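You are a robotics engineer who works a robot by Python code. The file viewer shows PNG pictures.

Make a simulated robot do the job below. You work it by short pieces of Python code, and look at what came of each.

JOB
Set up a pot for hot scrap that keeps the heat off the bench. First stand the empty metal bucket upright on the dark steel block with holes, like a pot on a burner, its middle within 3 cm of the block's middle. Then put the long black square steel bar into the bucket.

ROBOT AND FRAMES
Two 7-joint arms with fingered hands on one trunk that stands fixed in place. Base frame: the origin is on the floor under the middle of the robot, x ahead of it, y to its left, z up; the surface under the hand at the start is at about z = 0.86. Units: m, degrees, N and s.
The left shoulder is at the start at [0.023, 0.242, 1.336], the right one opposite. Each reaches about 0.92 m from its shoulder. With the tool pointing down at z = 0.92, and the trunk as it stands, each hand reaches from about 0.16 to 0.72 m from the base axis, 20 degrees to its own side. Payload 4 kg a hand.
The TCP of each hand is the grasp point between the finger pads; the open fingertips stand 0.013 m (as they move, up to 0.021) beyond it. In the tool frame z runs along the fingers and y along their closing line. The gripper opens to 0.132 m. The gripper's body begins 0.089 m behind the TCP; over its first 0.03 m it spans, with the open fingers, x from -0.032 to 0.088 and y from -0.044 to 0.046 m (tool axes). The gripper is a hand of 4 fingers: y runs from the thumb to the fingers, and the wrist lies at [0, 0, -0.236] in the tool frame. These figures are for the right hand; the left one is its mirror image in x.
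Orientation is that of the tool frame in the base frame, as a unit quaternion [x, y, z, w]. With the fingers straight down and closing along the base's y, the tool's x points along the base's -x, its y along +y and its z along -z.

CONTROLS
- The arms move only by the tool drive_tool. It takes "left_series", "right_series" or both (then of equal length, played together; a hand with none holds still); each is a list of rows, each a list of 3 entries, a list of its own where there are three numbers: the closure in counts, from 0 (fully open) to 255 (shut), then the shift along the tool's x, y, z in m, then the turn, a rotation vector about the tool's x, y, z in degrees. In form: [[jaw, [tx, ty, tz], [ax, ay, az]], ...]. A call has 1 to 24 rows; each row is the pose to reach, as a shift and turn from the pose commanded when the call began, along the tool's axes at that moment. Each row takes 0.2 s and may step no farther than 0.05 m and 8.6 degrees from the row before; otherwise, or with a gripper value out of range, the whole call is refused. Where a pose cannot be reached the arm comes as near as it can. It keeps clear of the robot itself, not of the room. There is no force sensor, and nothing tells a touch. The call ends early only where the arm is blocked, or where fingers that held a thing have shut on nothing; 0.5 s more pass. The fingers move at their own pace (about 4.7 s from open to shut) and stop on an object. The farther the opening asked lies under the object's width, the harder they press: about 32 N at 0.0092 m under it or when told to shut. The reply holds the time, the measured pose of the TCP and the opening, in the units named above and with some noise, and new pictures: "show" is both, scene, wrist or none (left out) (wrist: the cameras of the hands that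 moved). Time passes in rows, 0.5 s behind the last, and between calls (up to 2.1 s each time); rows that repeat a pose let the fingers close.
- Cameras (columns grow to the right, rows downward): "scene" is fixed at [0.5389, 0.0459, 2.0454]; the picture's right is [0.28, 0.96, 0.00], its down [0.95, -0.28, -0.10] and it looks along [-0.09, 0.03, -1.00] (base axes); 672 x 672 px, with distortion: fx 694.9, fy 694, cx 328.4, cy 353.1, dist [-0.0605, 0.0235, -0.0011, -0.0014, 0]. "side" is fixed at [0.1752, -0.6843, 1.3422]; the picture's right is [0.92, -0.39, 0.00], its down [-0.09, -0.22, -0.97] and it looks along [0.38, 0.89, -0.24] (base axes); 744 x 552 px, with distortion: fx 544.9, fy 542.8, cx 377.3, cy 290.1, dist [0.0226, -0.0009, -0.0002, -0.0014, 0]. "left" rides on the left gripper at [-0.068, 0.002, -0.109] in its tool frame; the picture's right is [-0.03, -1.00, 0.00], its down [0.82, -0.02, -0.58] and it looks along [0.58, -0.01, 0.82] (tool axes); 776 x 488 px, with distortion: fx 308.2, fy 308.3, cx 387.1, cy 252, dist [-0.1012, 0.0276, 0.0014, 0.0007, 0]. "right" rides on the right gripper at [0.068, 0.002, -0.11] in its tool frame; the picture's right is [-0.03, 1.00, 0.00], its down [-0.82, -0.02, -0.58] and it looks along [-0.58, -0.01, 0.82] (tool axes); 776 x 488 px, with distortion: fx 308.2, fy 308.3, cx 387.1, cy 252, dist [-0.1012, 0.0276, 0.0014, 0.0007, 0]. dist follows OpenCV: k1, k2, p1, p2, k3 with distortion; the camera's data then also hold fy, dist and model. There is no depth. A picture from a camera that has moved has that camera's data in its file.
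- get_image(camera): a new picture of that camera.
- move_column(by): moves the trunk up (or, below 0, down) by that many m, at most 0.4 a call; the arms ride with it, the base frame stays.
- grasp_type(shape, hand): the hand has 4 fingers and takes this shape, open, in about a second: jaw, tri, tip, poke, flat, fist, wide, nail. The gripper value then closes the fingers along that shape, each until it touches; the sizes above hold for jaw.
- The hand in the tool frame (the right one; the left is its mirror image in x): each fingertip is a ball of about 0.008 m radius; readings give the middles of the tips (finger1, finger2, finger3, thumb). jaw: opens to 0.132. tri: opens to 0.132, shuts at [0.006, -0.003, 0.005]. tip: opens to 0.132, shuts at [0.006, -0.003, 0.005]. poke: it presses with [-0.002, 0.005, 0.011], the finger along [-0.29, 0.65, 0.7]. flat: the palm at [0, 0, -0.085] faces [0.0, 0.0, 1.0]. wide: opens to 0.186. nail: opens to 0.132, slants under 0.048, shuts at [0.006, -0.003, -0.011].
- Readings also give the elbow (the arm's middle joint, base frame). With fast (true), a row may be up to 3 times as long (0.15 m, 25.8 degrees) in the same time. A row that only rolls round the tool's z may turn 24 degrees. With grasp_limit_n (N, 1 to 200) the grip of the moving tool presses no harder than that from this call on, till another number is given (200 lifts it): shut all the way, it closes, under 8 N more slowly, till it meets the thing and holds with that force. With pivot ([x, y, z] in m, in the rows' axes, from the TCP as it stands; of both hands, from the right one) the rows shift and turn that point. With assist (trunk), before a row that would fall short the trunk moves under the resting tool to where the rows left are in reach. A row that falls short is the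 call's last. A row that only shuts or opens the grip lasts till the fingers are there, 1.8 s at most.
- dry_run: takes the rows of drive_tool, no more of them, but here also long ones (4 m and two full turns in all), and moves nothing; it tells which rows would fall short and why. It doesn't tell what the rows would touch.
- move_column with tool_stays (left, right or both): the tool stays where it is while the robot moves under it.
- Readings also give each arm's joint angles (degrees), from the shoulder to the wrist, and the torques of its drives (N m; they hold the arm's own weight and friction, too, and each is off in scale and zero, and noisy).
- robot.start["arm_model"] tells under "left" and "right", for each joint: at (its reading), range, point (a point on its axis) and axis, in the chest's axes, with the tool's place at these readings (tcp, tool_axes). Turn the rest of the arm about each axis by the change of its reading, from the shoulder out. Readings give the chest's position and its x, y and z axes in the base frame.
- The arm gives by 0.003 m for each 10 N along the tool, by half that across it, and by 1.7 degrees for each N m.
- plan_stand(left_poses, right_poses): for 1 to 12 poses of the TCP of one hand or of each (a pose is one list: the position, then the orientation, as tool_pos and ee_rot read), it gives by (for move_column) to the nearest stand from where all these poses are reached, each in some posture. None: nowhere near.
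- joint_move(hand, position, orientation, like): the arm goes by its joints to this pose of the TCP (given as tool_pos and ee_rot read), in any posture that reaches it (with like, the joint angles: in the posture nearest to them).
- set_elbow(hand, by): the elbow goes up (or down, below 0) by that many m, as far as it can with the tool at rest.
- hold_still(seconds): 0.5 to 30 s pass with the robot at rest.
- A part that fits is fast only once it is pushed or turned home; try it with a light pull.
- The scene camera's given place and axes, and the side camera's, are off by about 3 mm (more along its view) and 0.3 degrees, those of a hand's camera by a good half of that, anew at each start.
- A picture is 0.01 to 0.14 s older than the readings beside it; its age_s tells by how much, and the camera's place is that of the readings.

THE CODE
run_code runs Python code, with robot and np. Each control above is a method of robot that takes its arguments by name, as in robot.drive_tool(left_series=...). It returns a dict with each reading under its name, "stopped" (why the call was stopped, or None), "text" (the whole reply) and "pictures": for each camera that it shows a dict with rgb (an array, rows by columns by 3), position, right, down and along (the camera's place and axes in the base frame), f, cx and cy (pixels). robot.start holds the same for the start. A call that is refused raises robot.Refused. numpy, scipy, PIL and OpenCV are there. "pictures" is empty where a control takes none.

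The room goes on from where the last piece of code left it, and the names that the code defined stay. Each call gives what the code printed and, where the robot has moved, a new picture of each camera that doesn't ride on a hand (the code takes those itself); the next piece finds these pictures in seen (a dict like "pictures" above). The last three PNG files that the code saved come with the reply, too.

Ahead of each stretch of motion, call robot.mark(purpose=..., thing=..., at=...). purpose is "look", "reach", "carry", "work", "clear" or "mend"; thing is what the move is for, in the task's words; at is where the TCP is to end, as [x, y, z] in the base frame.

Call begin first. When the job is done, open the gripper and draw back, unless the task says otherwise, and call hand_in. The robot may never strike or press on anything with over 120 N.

Request:
begin()

```text
The code runs in /workdir/runs/start0.
t: 0.0
left_tool_pos: [0.275, 0.1762, 1.3959]
left_ee_rot: [0.0, 1.0, 0.0, 0.0]
left_gripper_width: 0.1319
left_shape: jaw
left_fingertips: [[-0.0181, 0.0743, 0.0051], [0.0182, 0.0742, 0.005], [0.0179, -0.0748, 0.0038], [-0.0178, -0.0736, 0.0049]]
left_joint angles: [121.5, 44.0, -67.3, 119.7, -45.4, 112.9, -0.1]
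left_joint torques: [9.35, -1.96, 4.86, -2.98, 0.16, 0.02, 0.04]
left_elbow: [0.2519, 0.4696, 1.4866]
right_tool_pos: [0.4602, -0.1065, 1.4229]
right_ee_rot: [-0.001, 1.0, 0.001, 0.0]
right_gripper_width: 0.1317
right_shape: jaw
right_fingertips: [[0.0174, 0.0744, 0.0051], [-0.0188, 0.0743, 0.0049], [-0.0175, -0.0742, 0.0049], [0.0175, -0.074, 0.0045]]
right_joint angles: [128.2, 24.2, -91.3, 80.3, -57.5, 108.8, 151.2]
right_joint torques: [16.79, -0.93, 7.74, -3.6, 0.01, -0.09, -0.04]
right_elbow: [0.2881, -0.3598, 1.5389]
trunk travel left (down, up): [-0.562, 0.194]
chest position: [0.0043, 0.0002, 1.3346]
chest axes: [[0.9999, -0.0001, -0.013], [0.0001, 1.0, 0.0], [0.013, 0.0, 0.9999]]
at 0 s; pictures: scene, side
```

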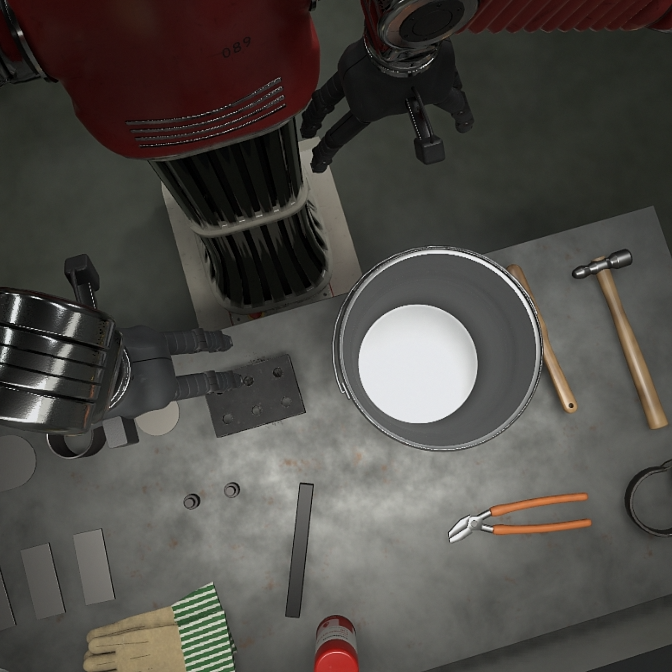

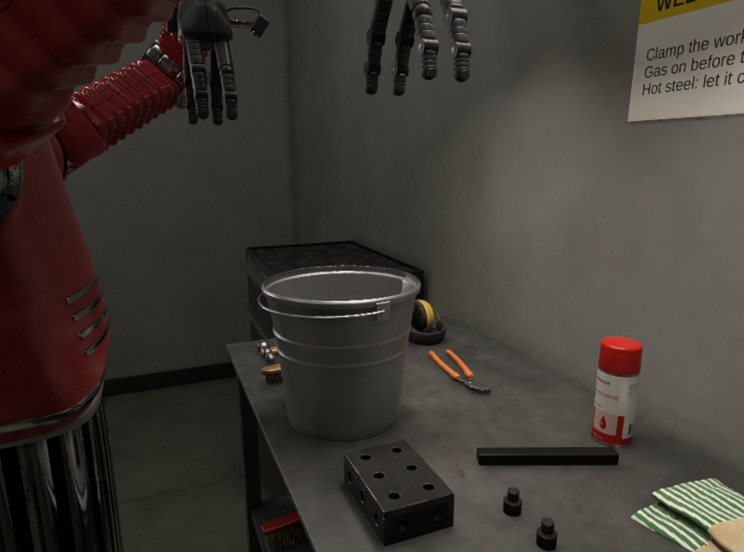

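```python
import numpy as np, cv2, os
from PIL import Image
print(robot.start.keys())
for k,v in robot.start.items():
    if k not in('pictures','text'): print(k,v)
P=robot.start['pictures']
for k,p in P.items():
    print(k,{a:b for a,b in p.items() if a!='rgb'})
def crop(p,box,s,name,gamma=1.0):
    a=p['rgb'] if isinstance(p,dict) else p
    a=(255*(a/255.)**gamma).astype(np.uint8)
    im=Image.fromarray(a).crop(box); im=im.resize((int(im.width*s),int(im.height*s)),Image.BICUBIC); im.save(name)
crop(P['scene'],(310,220,590,480),4,'a.png')
crop(P['scene'],(170,320,370,640),4,'b.png',0.7)
crop(P['side'],(230,240,650,552),3,'c.png',0.7)
```

```text
dict_keys(['stopped', 'text', 't', 'left_tool_pos', 'left_ee_rot', 'left_gripper_width', 'left_shape', 'left_fingertips', 'left_joint angles', 'left_joint torques', 'left_elbow', 'right_tool_pos', 'right_ee_rot', 'right_gripper_width', 'right_shape', 'right_fingertips', 'right_joint angles', 'right_joint torques', 'right_elbow', 'trunk travel left (down, up)', 'chest position', 'chest axes', 'pictures', 'arm_model'])
stopped None
t 0.0
left_tool_pos [0.275, 0.1762, 1.3959]
left_ee_rot [0.0, 1.0, 0.0, 0.0]
left_gripper_width 0.1319
left_shape jaw
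left_fingertips [[-0.0181, 0.0743, 0.0051], [0.0182, 0.0742, 0.005], [0.0179, -0.0748, 0.0038], [-0.0178, -0.0736, 0.0049]]
left_joint angles [121.5, 44.0, -67.3, 119.7, -45.4, 112.9, -0.1]
left_joint torques [9.35, -1.96, 4.86, -2.98, 0.16, 0.02, 0.04]
left_elbow [0.2519, 0.4696, 1.4866]
right_tool_pos [0.4602, -0.1065, 1.4229]
right_ee_rot [-0.001, 1.0, 0.001, 0.0]
right_gripper_width 0.1317
right_shape jaw
right_fingertips [[0.0174, 0.0744, 0.0051], [-0.0188, 0.0743, 0.0049], [-0.0175, -0.0742, 0.0049], [0.0175, -0.074, 0.0045]]
right_joint angles [128.2, 24.2, -91.3, 80.3, -57.5, 108.8, 151.2]
right_joint torques [16.79, -0.93, 7.74, -3.6, 0.01, -0.09, -0.04]
right_elbow [0.2881, -0.3598, 1.5389]
trunk travel left (down, up) [-0.562, 0.194]
chest position [0.0043, 0.0002, 1.3346]
chest axes [[0.9999, -0.0001, -0.013], [0.0001, 1.0, 0.0], [0.013, 0.0, 0.9999]]
arm_model {'left': {'at': [121.54, 44.04, -67.33, 119.72, -45.35, 112.92, -0.05], 'range': [[-66.0, 170.0], [-23.0, 147.0], [-147.0, 147.0], [2.0, 144.0], [-164.0, 164.0], [-115.0, 115.0], [-172.0, 172.0]], 'point': [[0.019, 0.1704, 0.0015], [0.019, 0.2424, 0.0015], [0.0839, 0.3161, 0.0414], [0.2461, 0.4677, 0.1551], [0.2673, 0.3801, 0.2161], [0.2664, 0.1757, 0.3027], [0.2671, 0.1757, 0.2477]], 'axis': [[0.0, -1.0, 0.0], [-0.5237, 0.0, 0.8519], [-0.6123, -0.6952, -0.3765], [0.7116, -0.2771, -0.6457], [0.0043, 0.9207, -0.3903], [0.9999, 0.0009, 0.0132], [-0.0132, 0.001, 0.9999]], 'slides': [False, False, False, False, False, False, False], 'tcp': [0.2695, 0.1755, 0.0664], 'tool_axes': [[-0.9999, 0.0, -0.0132], [0.0, 1.0, -0.001], [0.0132, -0.001, -0.9999]]}, 'right': {'at': [128.23, 24.23, -91.27, 80.27, -57.52, 108.84, 151.18], 'range': [[-66.0, 170.0], [-23.0, 147.0], [-147.0, 147.0], [2.0, 144.0], [-164.0, 164.0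], [-115.0, 115.0], [-172.0, 172.0]], 'point': [[0.019, -0.1704, 0.0015], [0.019, -0.2424, 0.0015], [0.0949, -0.2859, 0.0614], [0.2825, -0.3594, 0.2085], [0.3497, -0.29, 0.2588], [0.45, -0.106, 0.3318], [0.4507, -0.106, 0.2768]], 'axis': [[0.0, -1.0, 0.0], [0.6194, 0.0, -0.785], [0.7159, -0.4104, 0.5649], [-0.6121, 0.0203, 0.7905], [0.452, 0.8292, 0.3288], [-0.876, 0.4821, -0.0114], [0.013, -0.0001, -0.9999]], 'slides': [False, False, False, False, False, False, False], 'tcp': [0.4531, -0.106, 0.0955], 'tool_axes': [[-0.9999, 0.0, -0.013], [0.0, 1.0, -0.0001], [0.013, -0.0001, -0.9999]]}}
scene {'position': array([0.5389, 0.0459, 2.0454]), 'right': array([0.2824, 0.9593, 0.    ]), 'down': array([ 0.9548, -0.2811, -0.0963]), 'along': array([-0.0924,  0.0272, -0.9954]), 'f': 694.9, 'cx': 328.4, 'cy': 353.1, 'fy': 694.0, 'dist': array([-0.0605,  0.0235, -0.0011, -0.0014,  0.    ]), 'model': 'radial', 'age_s': 0.049}
right {'position': array([ 0.391 , -0.1035,  1.5312]), 'right': array([2.560e-02, 9.997e-01, 9.000e-04]), 'down': array([ 0.8165, -0.0215,  0.5769]), 'along': array([ 0.5768, -0.0141, -0.8168]), 'f': 308.2, 'cx': 387.1, 'cy': 252.0, 'fy': 308.3, 'dist': array([-0.1012,  0.0276,  0.0014,  0.0007,  0.    ]), 'model': 'radial', 'age_s': 0.036}
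left {'position': array([0.3435, 0.1772, 1.5053]), 'right': array([ 0.0257, -0.9997,  0.0016]), 'down': array([-0.8146, -0.02  ,  0.5796]), 'along': array([-0.5794, -0.0162, -0.8149]), 'f': 308.2, 'cx': 387.1, 'cy': 252.0, 'fy': 308.3, 'dist': array([-0.1012,  0.0276,  0.0014,  0.0007,  0.    ]), 'model': 'radial', 'age_s': 0.027}
side {'position': array([ 0.1752, -0.6843,  1.3422]), 'right': array([ 0.9214, -0.3886,  0.    ]), 'down': array([-0.0943, -0.2236, -0.9701]), 'along': array([ 0.377 ,  0.8939, -0.2426]), 'f': 544.9, 'cx': 377.3, 'cy': 290.1, 'fy': 542.8, 'dist': array([ 0.0226, -0.0009, -0.0002, -0.0014,  0.    ]), 'model': 'radial', 'age_s': 0.029}
at 0 s; pictures: a.png, b.png, c.png
```

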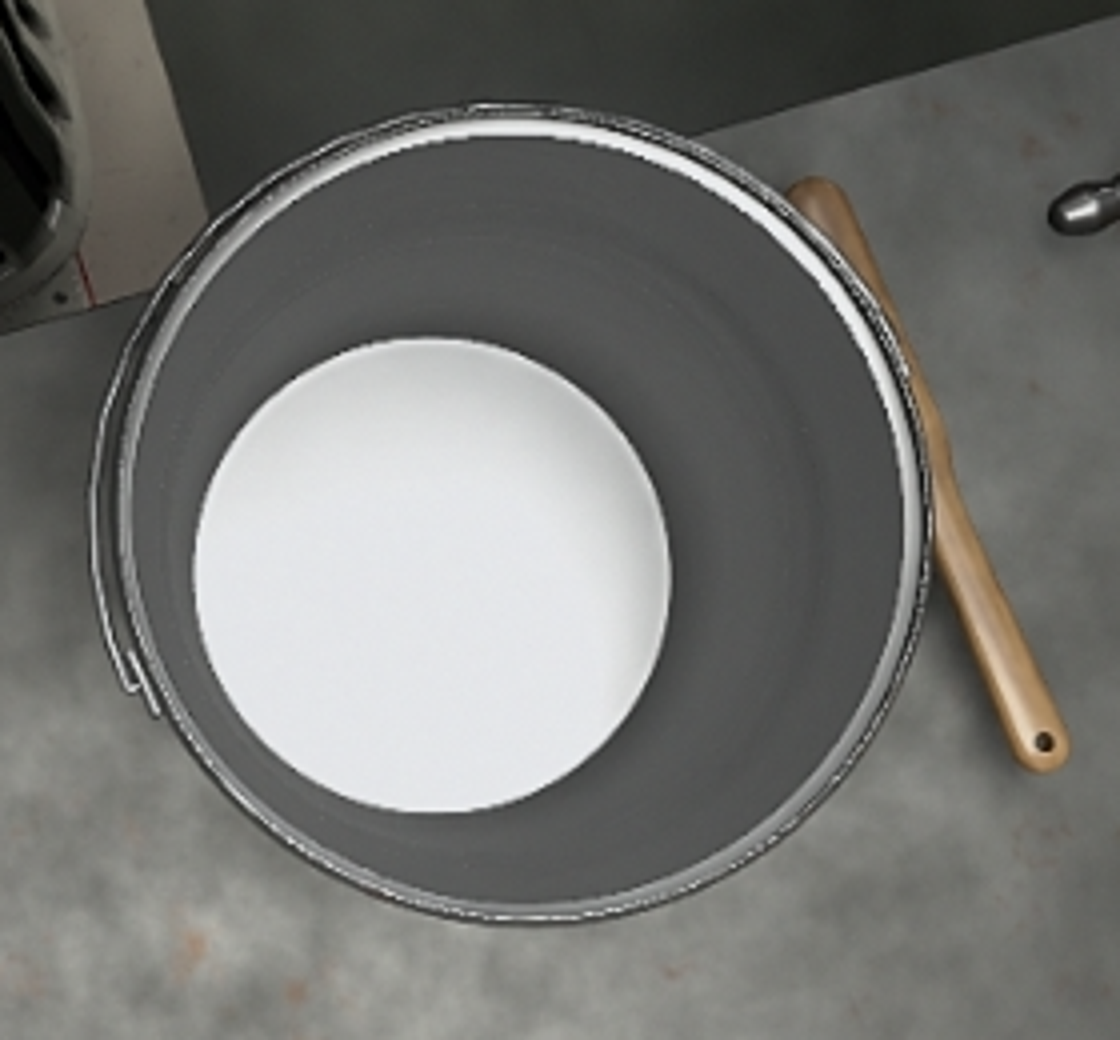

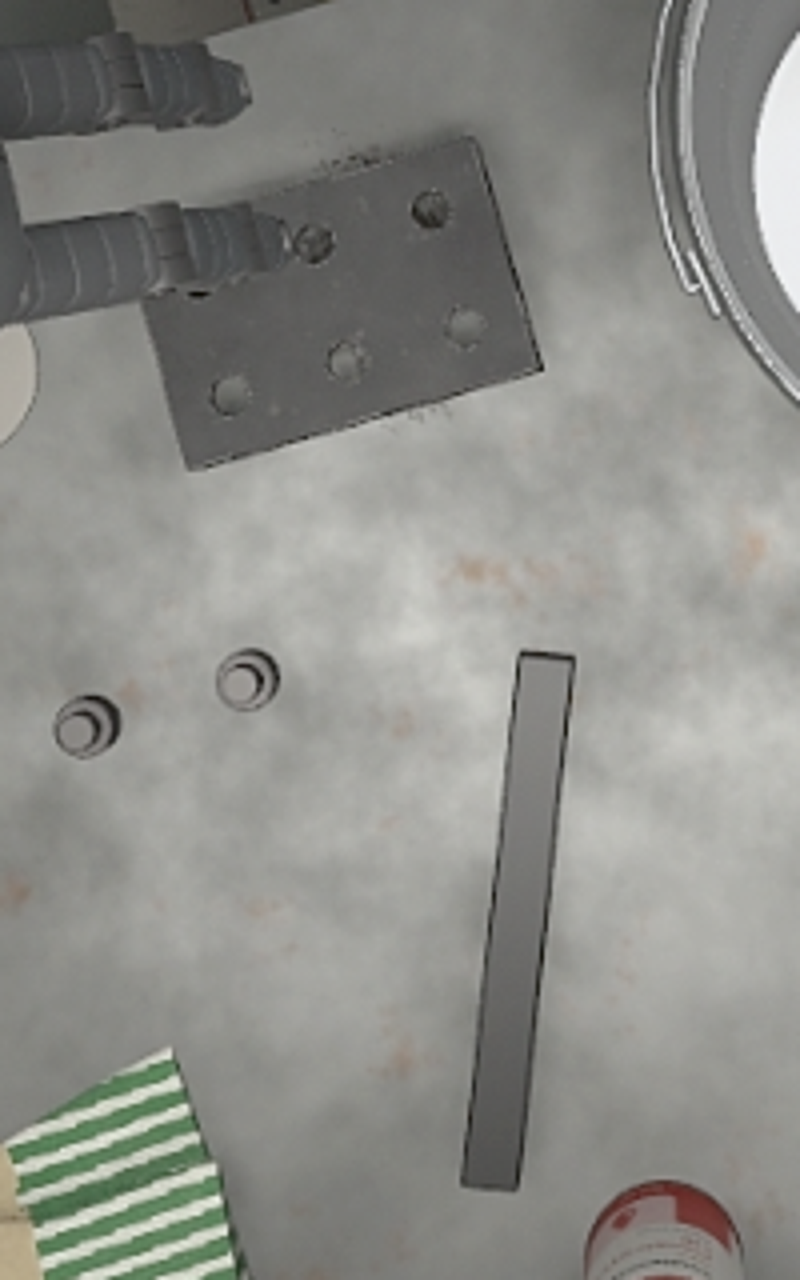

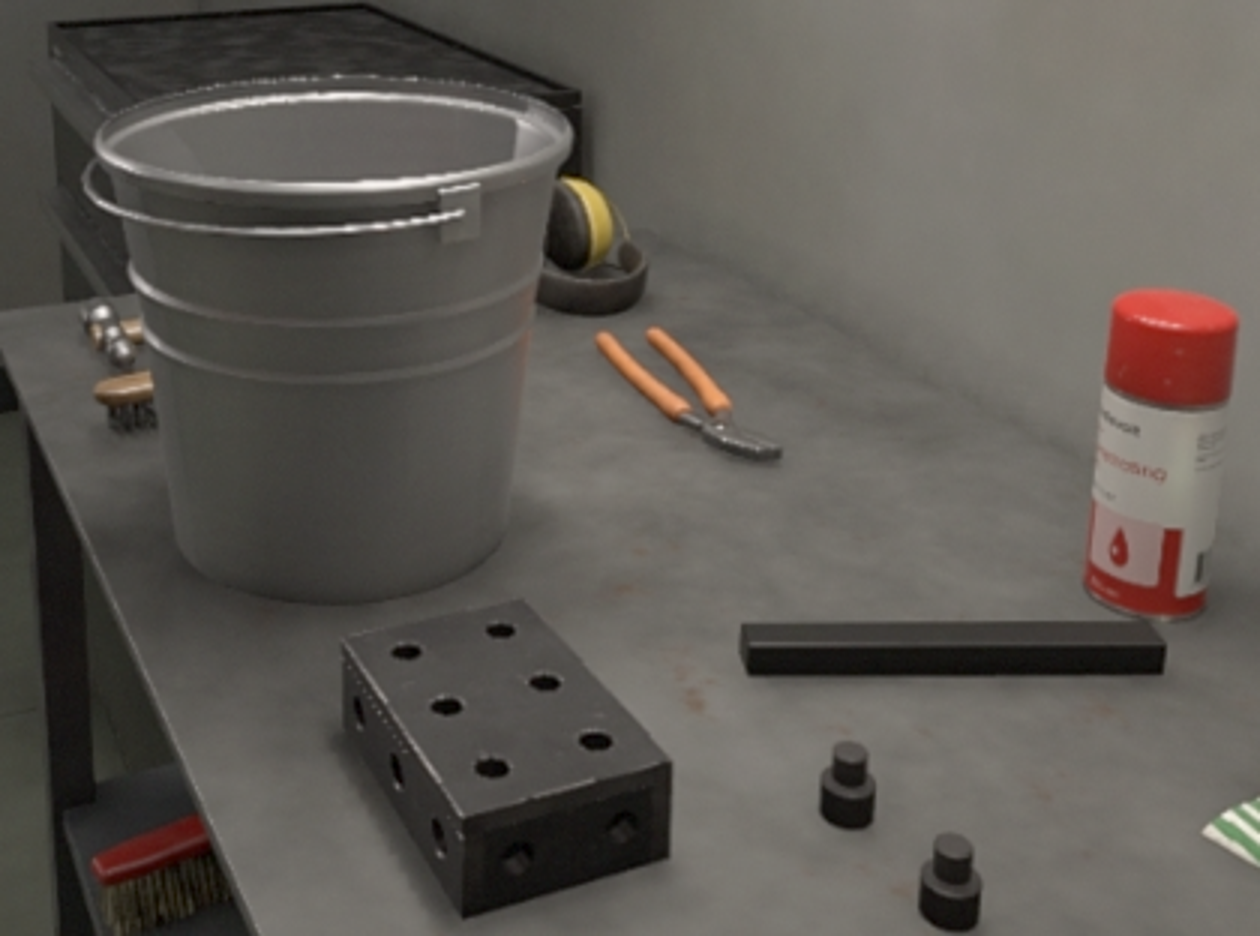

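```python
from scipy.spatial.transform import Rotation as Rot, Slerp
from scipy.optimize import least_squares
def K(p): return np.array([[p['f'],0,p['cx']],[0,p['fy'],p['cy']],[0,0,1.]])
def Rc(p):
    R=np.array([p['right'],p['down'],p['along']]).T
    u,s,vt=np.linalg.svd(R); return u@vt
def ray(p,uv):
    n=cv2.undistortPointsIter(np.array([[uv]],float),K(p),np.array(p['dist'],float),None,None,(3,100,1e-9))[0,0]
    d=Rc(p)@np.array([n[0],n[1],1]); return d/np.linalg.norm(d)
def onz(p,uv,z):
    d=ray(p,uv); o=np.array(p['position']); return o+d*(z-o[2])/d[2]
def proj(p,X):
    X=np.atleast_2d(X).astype(float); c=(X-p['position'])@Rc(p)
    return cv2.projectPoints(c,np.zeros(3),np.zeros(3),K(p),np.array(p['dist'],float))[0][:,0]
def tri(*obs):
    A=np.zeros((3,3));b=np.zeros(3)
    for p,uv in obs:
        d=ray(p,uv);M=np.eye(3)-np.outer(d,d);A+=M;b+=M@p['position']
    X=np.linalg.solve(A,b)
    return X.round(4),[np.round(proj(p,X)[0]-uv,1) for p,uv in obs]
S,D=P['scene'],P['side']
b=lambda x,y:(170+x/4-.5,320+y/4-.5)
c=lambda x,y:(230+x/3-.5,240+y/3-.5)
a=lambda x,y:(310+x/4-.5,220+y/4-.5)
for n,u,v in [('c1',b(474,137),c(343,640)),('c2',b(542,370),c(523,601)),('c3',b(190,470),c(670,762)),('h1',b(431,209),c(405,652)),('h2',b(465,326),c(500,630)),('h3',b(313,244),c(446,706)),('h4',b(347,360),c(544,682)),('h6',b(230,395),c(596,741)),
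  ('bar1',b(521,656),c(746,646)),('bar2',b(573,659),c(742,624)),('bar3',b(461,1186),c(1165,645)),('bar4',b(517,1190),c(1152,622))]:
    print(n,tri((S,u),(D,v)))
for z in (.85,.86): print(onz(D,c(463,915),z),onz(D,c(668,857),z),onz(D,c(748,674),z),onz(D,c(1163,673),z))
crop(P['left'],(0,0,776,488),1.5,'a.png',.7);crop(P['right'],(0,0,776,488),1.5,'b.png',.7)
crop(D,(245,255,435,450),6,'c.png',.7)
```

```text
c1 (array([0.4151, 0.013 , 0.9054]), [array([ 0. , -0.1]), array([0.2, 0. ])])
c2 (array([0.515 , 0.0131, 0.905 ]), [array([ 0. , -0.2]), array([0.2, 0. ])])
c3 (array([ 0.5144, -0.1367,  0.9044]), [array([-0.1,  0.3]), array([-0.3, -0. ])])
h1 (array([ 0.4387, -0.0121,  0.907 ]), [array([ 0. , -0.2]), array([0.3, 0. ])])
h2 (array([ 0.4894, -0.0122,  0.9076]), [array([-0. ,  0.2]), array([-0.2, -0. ])])
h3 (array([ 0.4391, -0.0626,  0.907 ]), [array([ 0. , -0.1]), array([0.2, 0. ])])
h4 (array([ 0.4892, -0.0624,  0.9072]), [array([-0. ,  0.2]), array([-0.2, -0. ])])
h6 (array([ 0.4899, -0.1126,  0.9063]), [array([-0.1,  0.5]), array([-0.6, -0. ])])
bar1 (array([ 0.6261, -0.0293,  0.8763]), [array([ 0.1, -0.2]), array([ 0.2, -0. ])])
bar2 (array([ 0.6346, -0.0096,  0.8768]), [array([-0.2,  0.6]), array([-0.7,  0. ])])
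bar3 (array([ 0.8284, -0.1144,  0.8774]), [array([-0.3,  0.7]), array([-0.9,  0.1])])
bar4 (array([ 0.8379, -0.0939,  0.8777]), [array([-0.8,  1.8]), array([-2. ,  0.1])])
[ 0.41893118 -0.12868952  0.85      ] [ 0.51966071 -0.13027672  0.85      ] [ 0.63648561 -0.01673342  0.85      ] [ 0.84520372 -0.10219887  0.85      ]
[ 0.41397931 -0.13997783  0.86      ] [ 0.51266232 -0.14153278  0.86      ] [ 0.6271137  -0.03029633  0.86      ] [ 0.83159129 -0.11402539  0.86      ]
at 0 s; pictures: a.png, b.png, c.png
```

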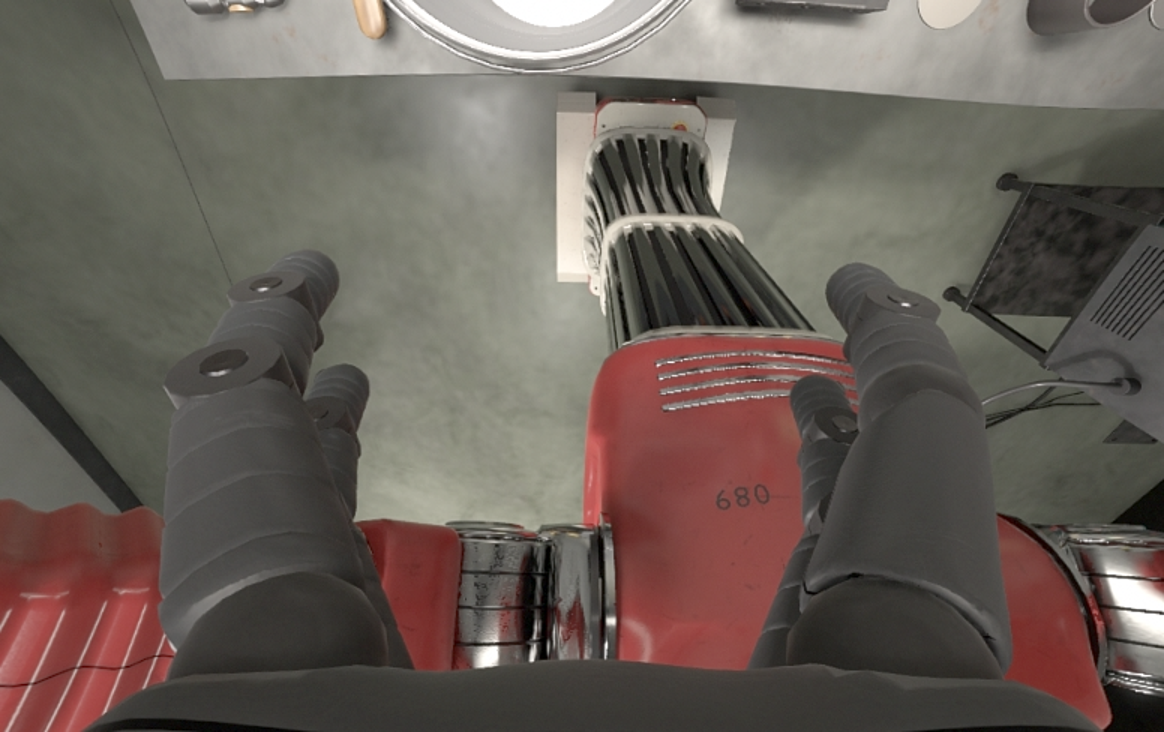

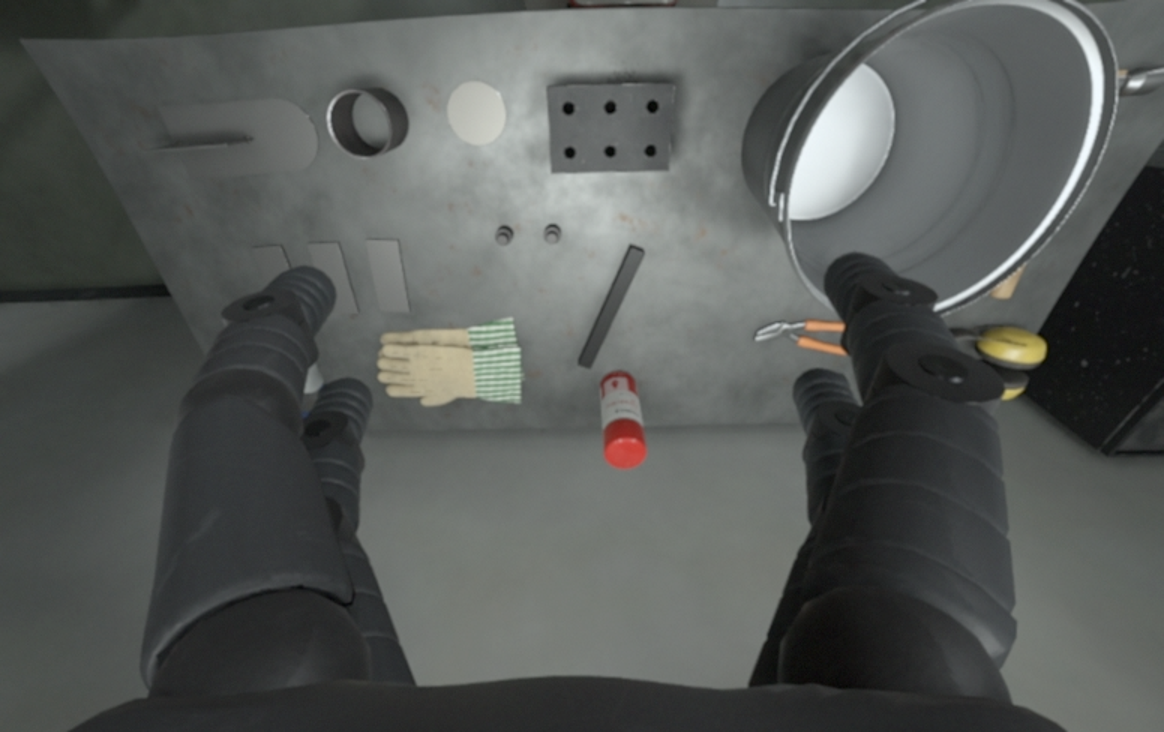

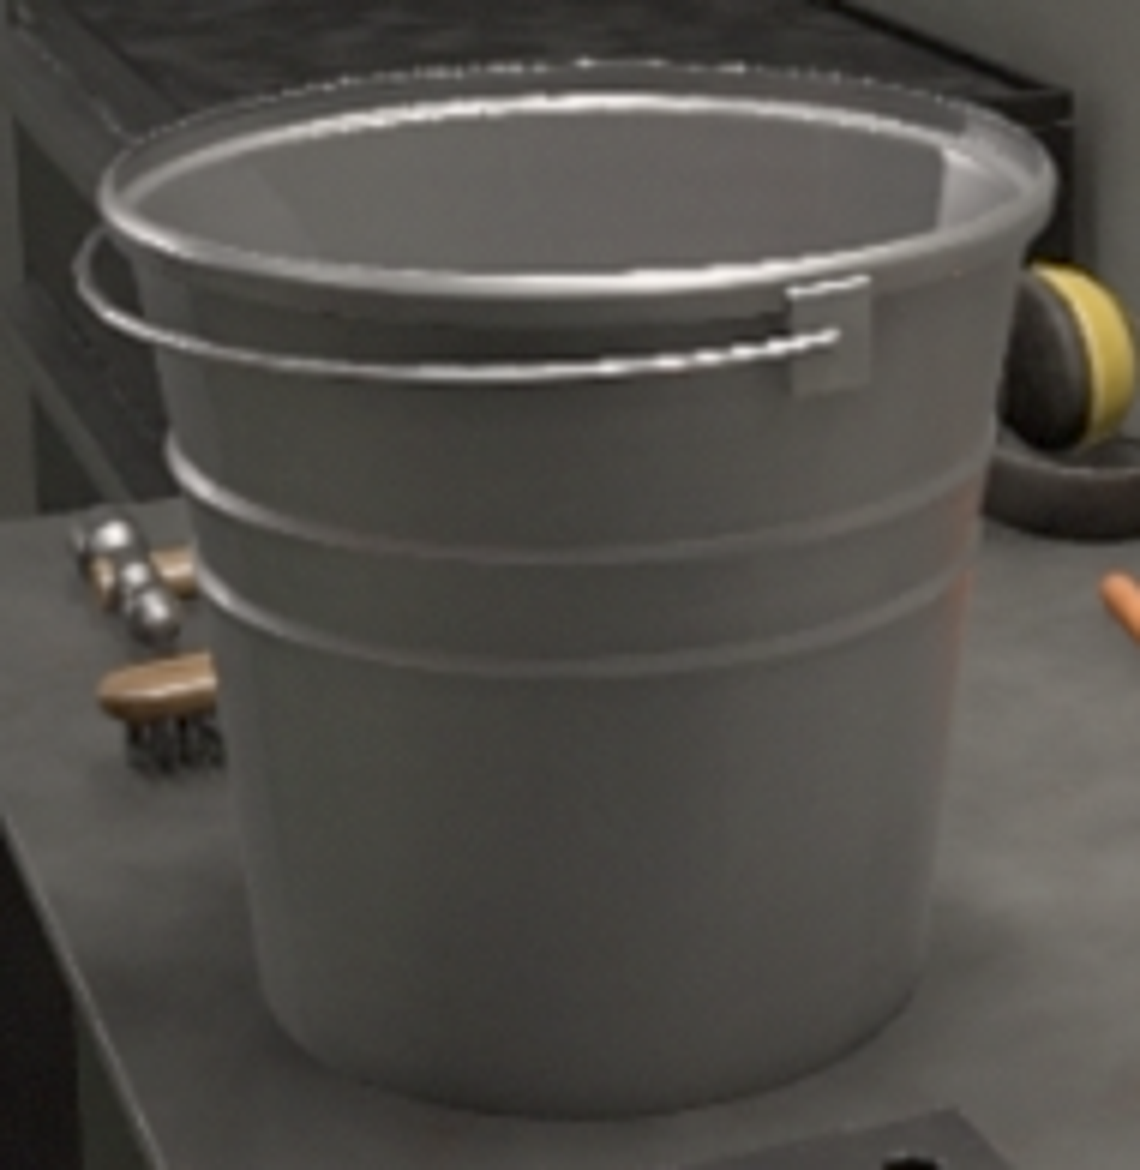

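```python
e=lambda x,y:(245+x/6-.5,255+y/6-.5)
def circ(c,r,n=720):
    t=np.linspace(0,2*np.pi,n);return np.c_[c[0]+r*np.cos(t),c[1]+r*np.sin(t),np.full(n,c[2])]
def fitc(obs,x0):
    def f(x):
        out=[]
        for p,pts in obs:
            q=proj(p,circ(x[:3],x[3],1440))
            for u in pts:
                d=np.linalg.norm(q-u,axis=1);i=d.argmin();t=q[(i+1)%1439]-q[i-1];t/=np.linalg.norm(t)
                w=np.array(u)-q[i];out.append(t[0]*w[1]-t[1]*w[0])
        return np.array(out)
    r=least_squares(f,x0,diff_step=1e-4);return r.x.round(4),r.fun.round(1)
rimS=[a(*u) for u in [(125,500),(520,118),(920,510),(530,913),(241,797),(803,795),(800,232),(240,235)]]
rimD=[e(*u) for u in [(112,205),(600,80),(1040,180),(560,298),(300,275),(850,268),(300,112),(880,100)]]
print(fitc([(S,rimS),(D,rimD)],[.49,.2,1.1,.13]))
botS=[a(*u) for u in [(194,575),(432,337),(670,575),(432,812)]]
pts=np.array([onz(S,u,.862) for u in botS]);print(pts,pts.mean(0),np.linalg.norm(pts-pts.mean(0),axis=1))
botD=[e(*u) for u in [(275,1025),(400,1093),(590,1118),(780,1087),(905,1005)]]
print(fitc([(S,botS),(D,botD)],[.49,.2,.86,.1]))
print('ear',tri((S,a(130,690)),(D,e(835,335))))
print(robot.start['text'][:100])
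import inspect
print([m for m in dir(robot) if not m.startswith('_')])
for m in ['drive_tool','dry_run','joint_move','plan_stand','move_column','grasp_type','mark']:
    try: print(m,inspect.signature(getattr(robot,m)),getattr(robot,m).__doc__)
    except Exception as ex: print(ex)
```

```text
(array([0.487 , 0.2186, 1.1158, 0.1351]), array([-0.6, -0.4, -0.2,  0.2,  0.7, -1. ,  0.2, -1.2,  2.1,  0.5,  0.6,
        0.5, -0.2, -0.4, -0.4,  0.8]))
[[0.46008472 0.12183678 0.862     ]
 [0.39033936 0.24992613 0.862     ]
 [0.5178701  0.31772394 0.862     ]
 [0.58556422 0.18993485 0.862     ]] [0.4884646  0.21985542 0.862     ] [0.10204447 0.10262948 0.10219065 0.10160501]
(array([0.4873, 0.2208, 0.8585, 0.1028]), array([-0.2, -0.6, -0.2,  0.2,  1.3, -0.5, -0.4, -0. ,  0.2]))
ear (array([0.5069, 0.0747, 1.1019]), [array([ 0.1, -0.5]), array([0.4, 0. ])])
t: 0.0
left_tool_pos: [0.275, 0.1762, 1.3959]
left_ee_rot: [0.0, 1.0, 0.0, 0.0]
left_gripper_width: 
['Refused', 'start']
drive_tool (**given) None
dry_run (**given) None
joint_move (**given) None
plan_stand (**given) None
move_column (**given) None
grasp_type (**given) None
mark (**given) None
at 0 s; pictures: none, as the robot has not moved
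```

```python
R0=Rot.from_quat([0,1,0,0])
def ori(yaw,tilt=0,side=0):
    # yaw about base z; tilt>0: fingers point along the yawed +x ; side>0: fingers point toward yawed +y
    return Rot.from_euler('z',yaw,degrees=True)*Rot.from_euler('x',side,degrees=True)*Rot.from_euler('y',-tilt,degrees=True)*R0
print(ori(0,10).apply([0,0,1]),ori(0,0,10).apply([0,0,1]))
def pose(p,R): return [float(x) for x in p]+[float(x) for x in R.as_quat()]
barc=np.array([0.7317,-0.0618,0.868]);bd=np.array([np.cos(np.radians(-22.7)),np.sin(np.radians(-22.7)),0])
for off in (0,-.03,-.06,-.085):
  for tilt in (0,10,25,45):
    out=[]
    for h in('right','left'):
        try:
            r=robot.plan_stand(**{h+'_poses':[pose(barc+off*bd+[0,0,.005],ori(-22.7,tilt))]})
            out.append(r['text'])
        except robot.Refused as ex: out.append(str(ex))
    print(off,tilt,out)
```

```text
[ 0.17364818  0.         -0.98480775] [ 0.          0.17364818 -0.98480775]
0 0 ['by: None', 'by: None']
0 10 ['by: -0.4', 'by: None']
0 25 ['by: -0.4', 'by: -0.4']
0 45 ['by: -0.4', 'by: -0.4']
-0.03 0 ['by: None', 'by: None']
-0.03 10 ['by: -0.4', 'by: None']
-0.03 25 ['by: -0.4', 'by: -0.4']
-0.03 45 ['by: -0.3', 'by: -0.4']
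-0.06 0 ['by: -0.4', 'by: None']
-0.06 10 ['by: -0.4', 'by: -0.4']
-0.06 25 ['by: -0.4', 'by: -0.4']
-0.06 45 ['by: -0.3', 'by: -0.2']
-0.085 0 ['by: -0.4', 'by: -0.4']
-0.085 10 ['by: -0.4', 'by: -0.4']
-0.085 25 ['by: -0.4', 'by: -0.3']
-0.085 45 ['by: -0.2', 'by: -0.1']
at 0 s; pictures: scene, side
```

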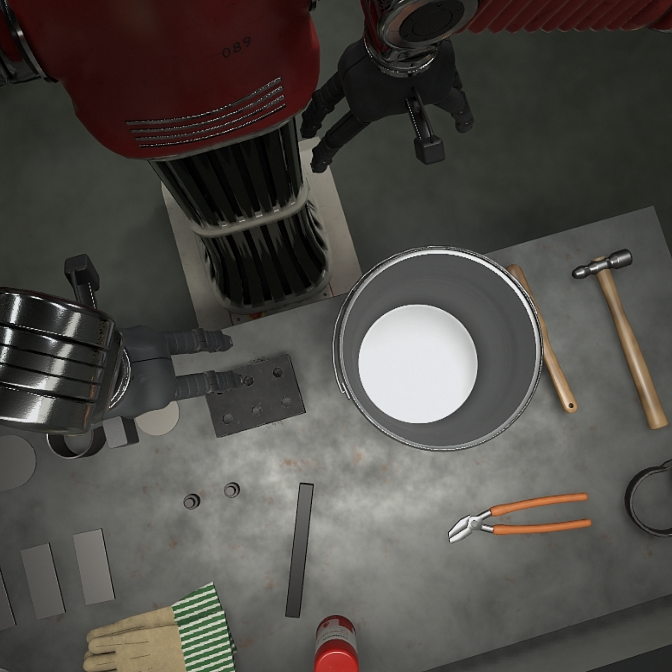

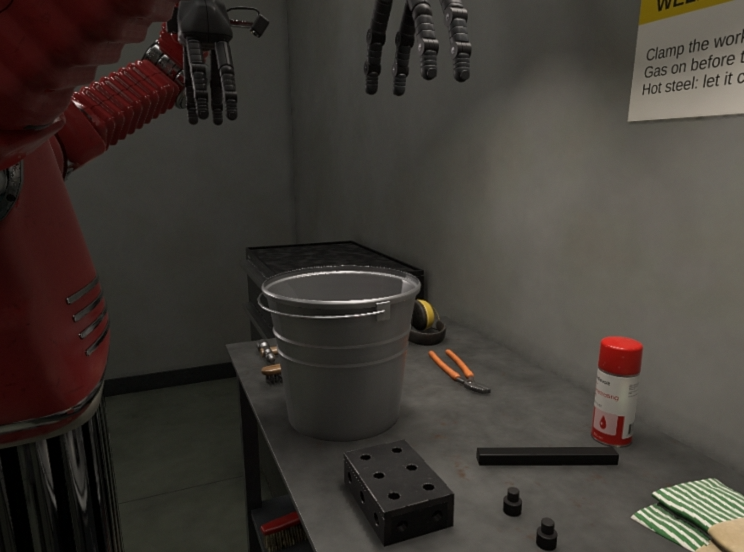

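```python
import time
t0=time.time()
def ps(h,p,R):
    r=robot.plan_stand(**{h+'_poses':[pose(p,R)]});return r.get('by')
for z in (0.5,0.7,0.87,1.0,1.15,1.3):
    print(z,[(round(x,2),ps('right',[x,-.242,z],ori(90,0))) for x in np.arange(.62,.80,.02)],round(time.time()-t0))
    if time.time()-t0>100: break
```

```text
0.5 [(np.float64(0.62), -0.5), (np.float64(0.64), -0.5), (np.float64(0.66), -0.5), (np.float64(0.68), -0.5), (np.float64(0.7), -0.5), (np.float64(0.72), -0.5), (np.float64(0.74), -0.5), (np.float64(0.76), -0.5), (np.float64(0.78), -0.5), (np.float64(0.8), None)] 1
0.7 [(np.float64(0.62), -0.4), (np.float64(0.64), -0.4), (np.float64(0.66), -0.5), (np.float64(0.68), -0.5), (np.float64(0.7), -0.5), (np.float64(0.72), -0.5), (np.float64(0.74), -0.5), (np.float64(0.76), -0.5), (np.float64(0.78), None), (np.float64(0.8), None)] 2
0.87 [(np.float64(0.62), -0.4), (np.float64(0.64), -0.4), (np.float64(0.66), -0.4), (np.float64(0.68), -0.4), (np.float64(0.7), -0.4), (np.float64(0.72), -0.4), (np.float64(0.74), None), (np.float64(0.76), None), (np.float64(0.78), None), (np.float64(0.8), None)] 4
1.0 [(np.float64(0.62), -0.2), (np.float64(0.64), -0.2), (np.float64(0.66), -0.2), (np.float64(0.68), -0.2), (np.float64(0.7), None), (np.float64(0.72), None), (np.float64(0.74), None), (np.float64(0.76), None), (np.float64(0.78), None), (np.float64(0.8), None)] 5
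1.15 [(np.float64(0.62), 0.0), (np.float64(0.64), 0.0), (np.float64(0.66), 0.0), (np.float64(0.68), None), (np.float64(0.7), None), (np.float64(0.72), None), (np.float64(0.74), None), (np.float64(0.76), None), (np.float64(0.78), None), (np.float64(0.8), None)] 6
1.3 [(np.float64(0.62), 0.1), (np.float64(0.64), 0.1), (np.float64(0.66), 0.1), (np.float64(0.68), None), (np.float64(0.7), None), (np.float64(0.72), None), (np.float64(0.74), None), (np.float64(0.76), None), (np.float64(0.78), None), (np.float64(0.8), None)] 7
at 0 s; pictures: scene, side
```

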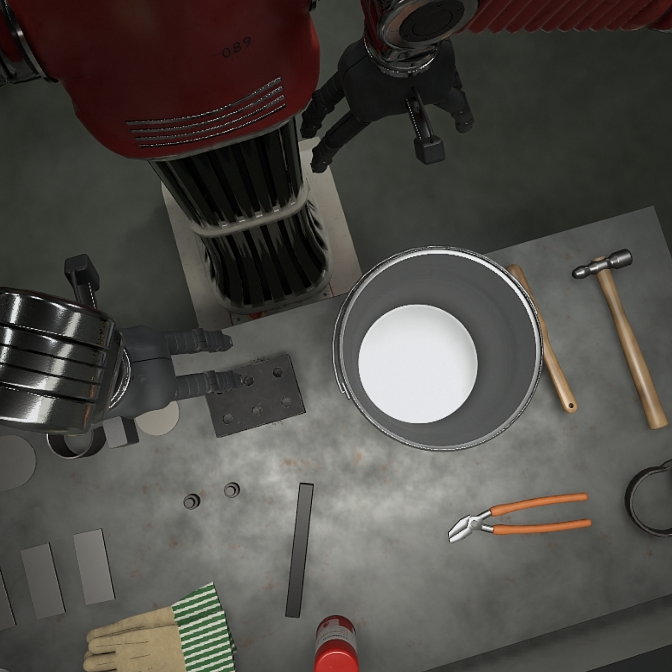

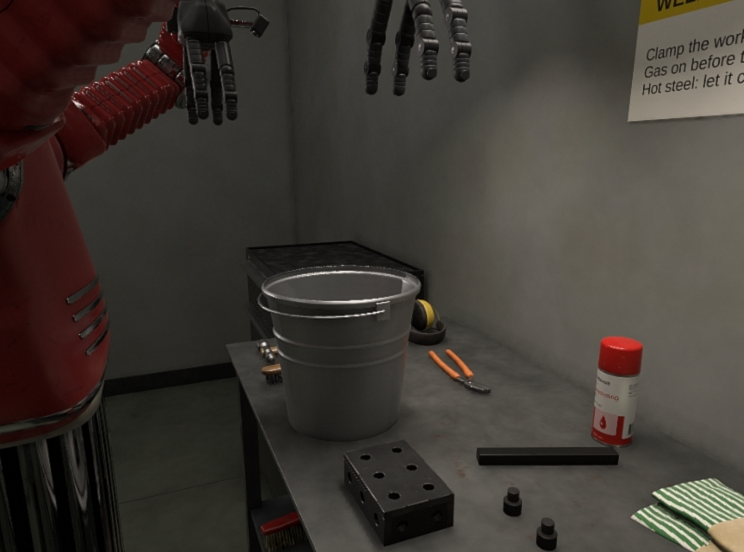

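```python
AM=robot.start['arm_model']
def fk(h,q,cp=None,cR=None):
    m=AM[h];R=np.eye(3);t=np.zeros(3);pts=[]
    for i in range(7):
        p=np.array(m['point'][i]);ax=np.array(m['axis'][i]);ax/=np.linalg.norm(ax)
        pts.append(R@p+t)
        Ri=Rot.from_rotvec(ax*np.radians(q[i]-m['at'][i])).as_matrix()
        t=R@(p-Ri@p)+t;R=R@Ri
    tcp=R@np.array(m['tcp'])+t;Rt=R@np.array(m['tool_axes']).T
    pts=np.array(pts)
    if cp is not None:
        pts=pts@cR.T+cp;tcp=cR@tcp+cp;Rt=cR@Rt
    return tcp,Rt,pts
cp0=np.array(robot.start['chest position']);cR0=np.array(robot.start['chest axes']).T
print(fk('right',AM['right']['at'],cp0,cR0))
for j4 in (2,10,20,30,40,60,90):
    q=list(AM['right']['at']);q[3]=j4;_,_,p=fk('right',q);print(j4,np.linalg.norm(p[5]-p[1]))
t0=time.time()
for by,zs in [(0.0,(1.2,1.3,1.45,1.0,1.6)),(-.2,(1.1,1.0,.9,.8,.7)),(-.3,(1.0,.9,.8,.7,.6)),(-.4,(1.1,1.0,.9,.8,.7,.6)),(-.5,(1.0,.9,.8,.7,.6,.5))]:
    pts=[]
    for z in zs:
        lo,hi=.25,1.0
        for _ in range(8):
            m=(lo+hi)/2;R=ori(90,0,-60) 
            v=ps('right',np.array([m,-.242,z])+R.apply([0,0,.236]),R)
            if v is not None and abs(v)<=abs(by)+1e-6: lo=m
            else: hi=m
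        pts.append(((lo+hi)/2,z))
    pts=np.array(pts)
    r=least_squares(lambda x:np.linalg.norm(pts-x[:2],axis=1)-x[2],[0,1.3+by,.66])
    print(by,pts.round(3).tolist(),r.x.round(3),r.fun.round(3),round(time.time()-t0))
```

```text
(array([ 0.45858559, -0.10584531,  1.42420015]), array([[-9.99969010e-01,  9.87000000e-05, -1.00000000e-08],
       [ 9.99900000e-05,  1.00000000e+00, -1.01300000e-04],
       [ 6.38318565e-19, -9.99900000e-05, -9.99969010e-01]]), array([[ 0.02330056, -0.1702019 ,  1.33585285],
       [ 0.02329336, -0.2422019 ,  1.33585285],
       [ 0.09996012, -0.28570949,  1.39476016],
       [ 0.28944631, -0.35922825,  1.53940665],
       [ 0.35730043, -0.28983497,  1.58882802],
       [ 0.4585578 , -0.105845  ,  1.66051682],
       [ 0.45854273, -0.10584507,  1.60551322]]))
2 0.680926678569555
10 0.6827462940365805
20 0.6803511248423146
30 0.6727863597376235
40 0.6601098553320289
60 0.61984799092392
90 0.5247692072016404
0.0 [[0.559, 1.2], [0.67, 1.3], [0.565, 1.45], [0.462, 1.0], [0.509, 1.6]] [0.222 1.32  0.395] [-0.037  0.054 -0.028  0.005  0.006] 5
-0.2 [[0.597, 1.1], [0.583, 1.0], [0.547, 0.9], [0.486, 0.8], [0.386, 0.7]] [0.058 1.129 0.54 ] [-0.  0.  0. -0.  0.] 10
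-0.3 [[0.621, 1.0], [0.606, 0.9], [0.571, 0.8], [0.509, 0.7], [0.413, 0.6]] [0.071 1.032 0.551] [-0.     0.     0.    -0.001  0.   ] 14
-0.4 [[0.726, 1.1], [0.65, 1.0], [0.653, 0.9], [0.638, 0.8], [0.603, 0.7], [0.544, 0.6]] [-5.088  2.605  5.989] [ 0.016 -0.031 -0.001  0.015  0.012 -0.011] 20
-0.5 [[0.764, 1.0], [0.782, 0.9], [0.788, 0.8], [0.776, 0.7], [0.747, 0.6], [0.7, 0.5]] [0.141 0.825 0.647] [ 0.001 -0.001  0.001  0.001 -0.    -0.   ] 26
at 0 s; pictures: scene, side
```

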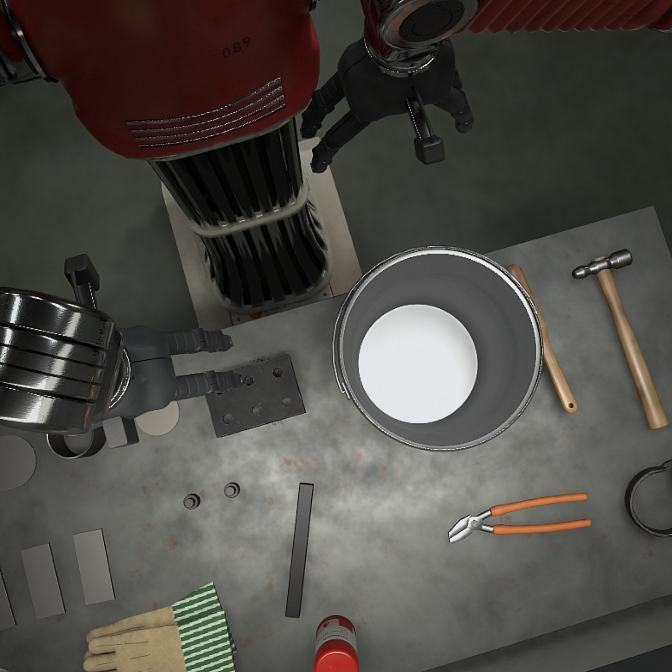

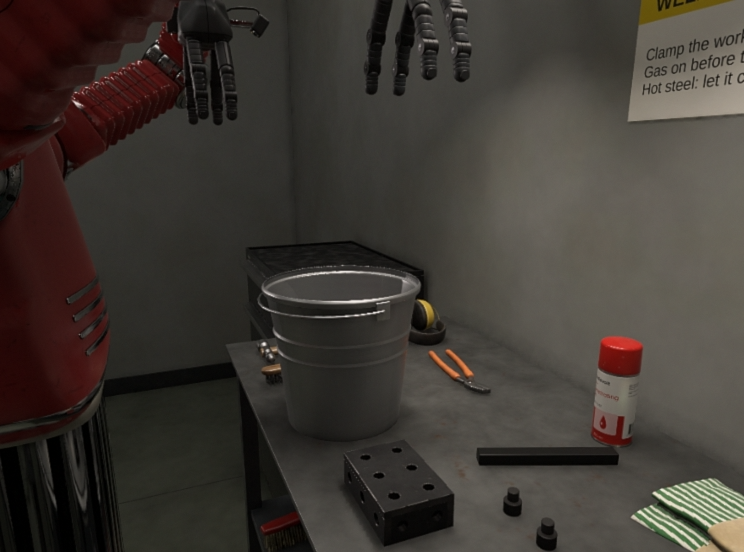

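```python
L,Rr=P['left'],P['right']
print('knee',tri((S,(277,309)),(L,(647/1.5,131/1.5))))
print('hip',tri((S,(258,230)),(L,(675/1.5,218/1.5))))
print('edge',onz(S,(230,327),.857),onz(S,(600,222),.857))
print('can',tri((S,(337,668)),(D,(622,343))),onz(D,(612,437),.857))
print('brush',onz(S,(515,268),.89),onz(S,(571,407),.875))
print('pins',onz(S,(232,490),.89),onz(S,(191,501),.89))
print('right cam block',proj(Rr,[[.4151,.013,.906],[.515,.0131,.906],[.5144,-.1367,.906],[.4145,-.137,.906]])*1.5)
crop(D,(150,0,490,140),4,'a.png',.55)
crop(D,(0,280,330,552),3,'b.png',.55)
crop(S,(130,130,390,340),4,'c.png',.6)
```

```text
knee (array([ 0.1938, -0.0077,  0.1121]), [array([-1.5, -1.4]), array([-0.6, -1.3])])
hip (array([0.1424, 0.0183, 0.7505]), [array([-2.1, -5.6]), array([ 0. , -4.8])])
edge [ 0.33720078 -0.07171361  0.857     ] [0.34072864 0.60595291 0.857     ]
can (array([ 0.8836, -0.0446,  1.0336]), [array([-1.4,  3.2]), array([-3. ,  0.5])]) [ 0.89426035 -0.04241942  0.857     ]
brush [0.38177707 0.4230242  0.89      ] [0.63466243 0.44633952 0.875     ]
pins [ 0.60427278 -0.13853823  0.89      ] [ 0.60270917 -0.2083004   0.89      ]
right cam block [[679.30336963  87.82977963]
 [673.34392403 174.53314639]
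 [556.93295965 176.48316074]
 [552.49790814  89.92090289]]
at 0 s; pictures: a.png, b.png, c.png
```

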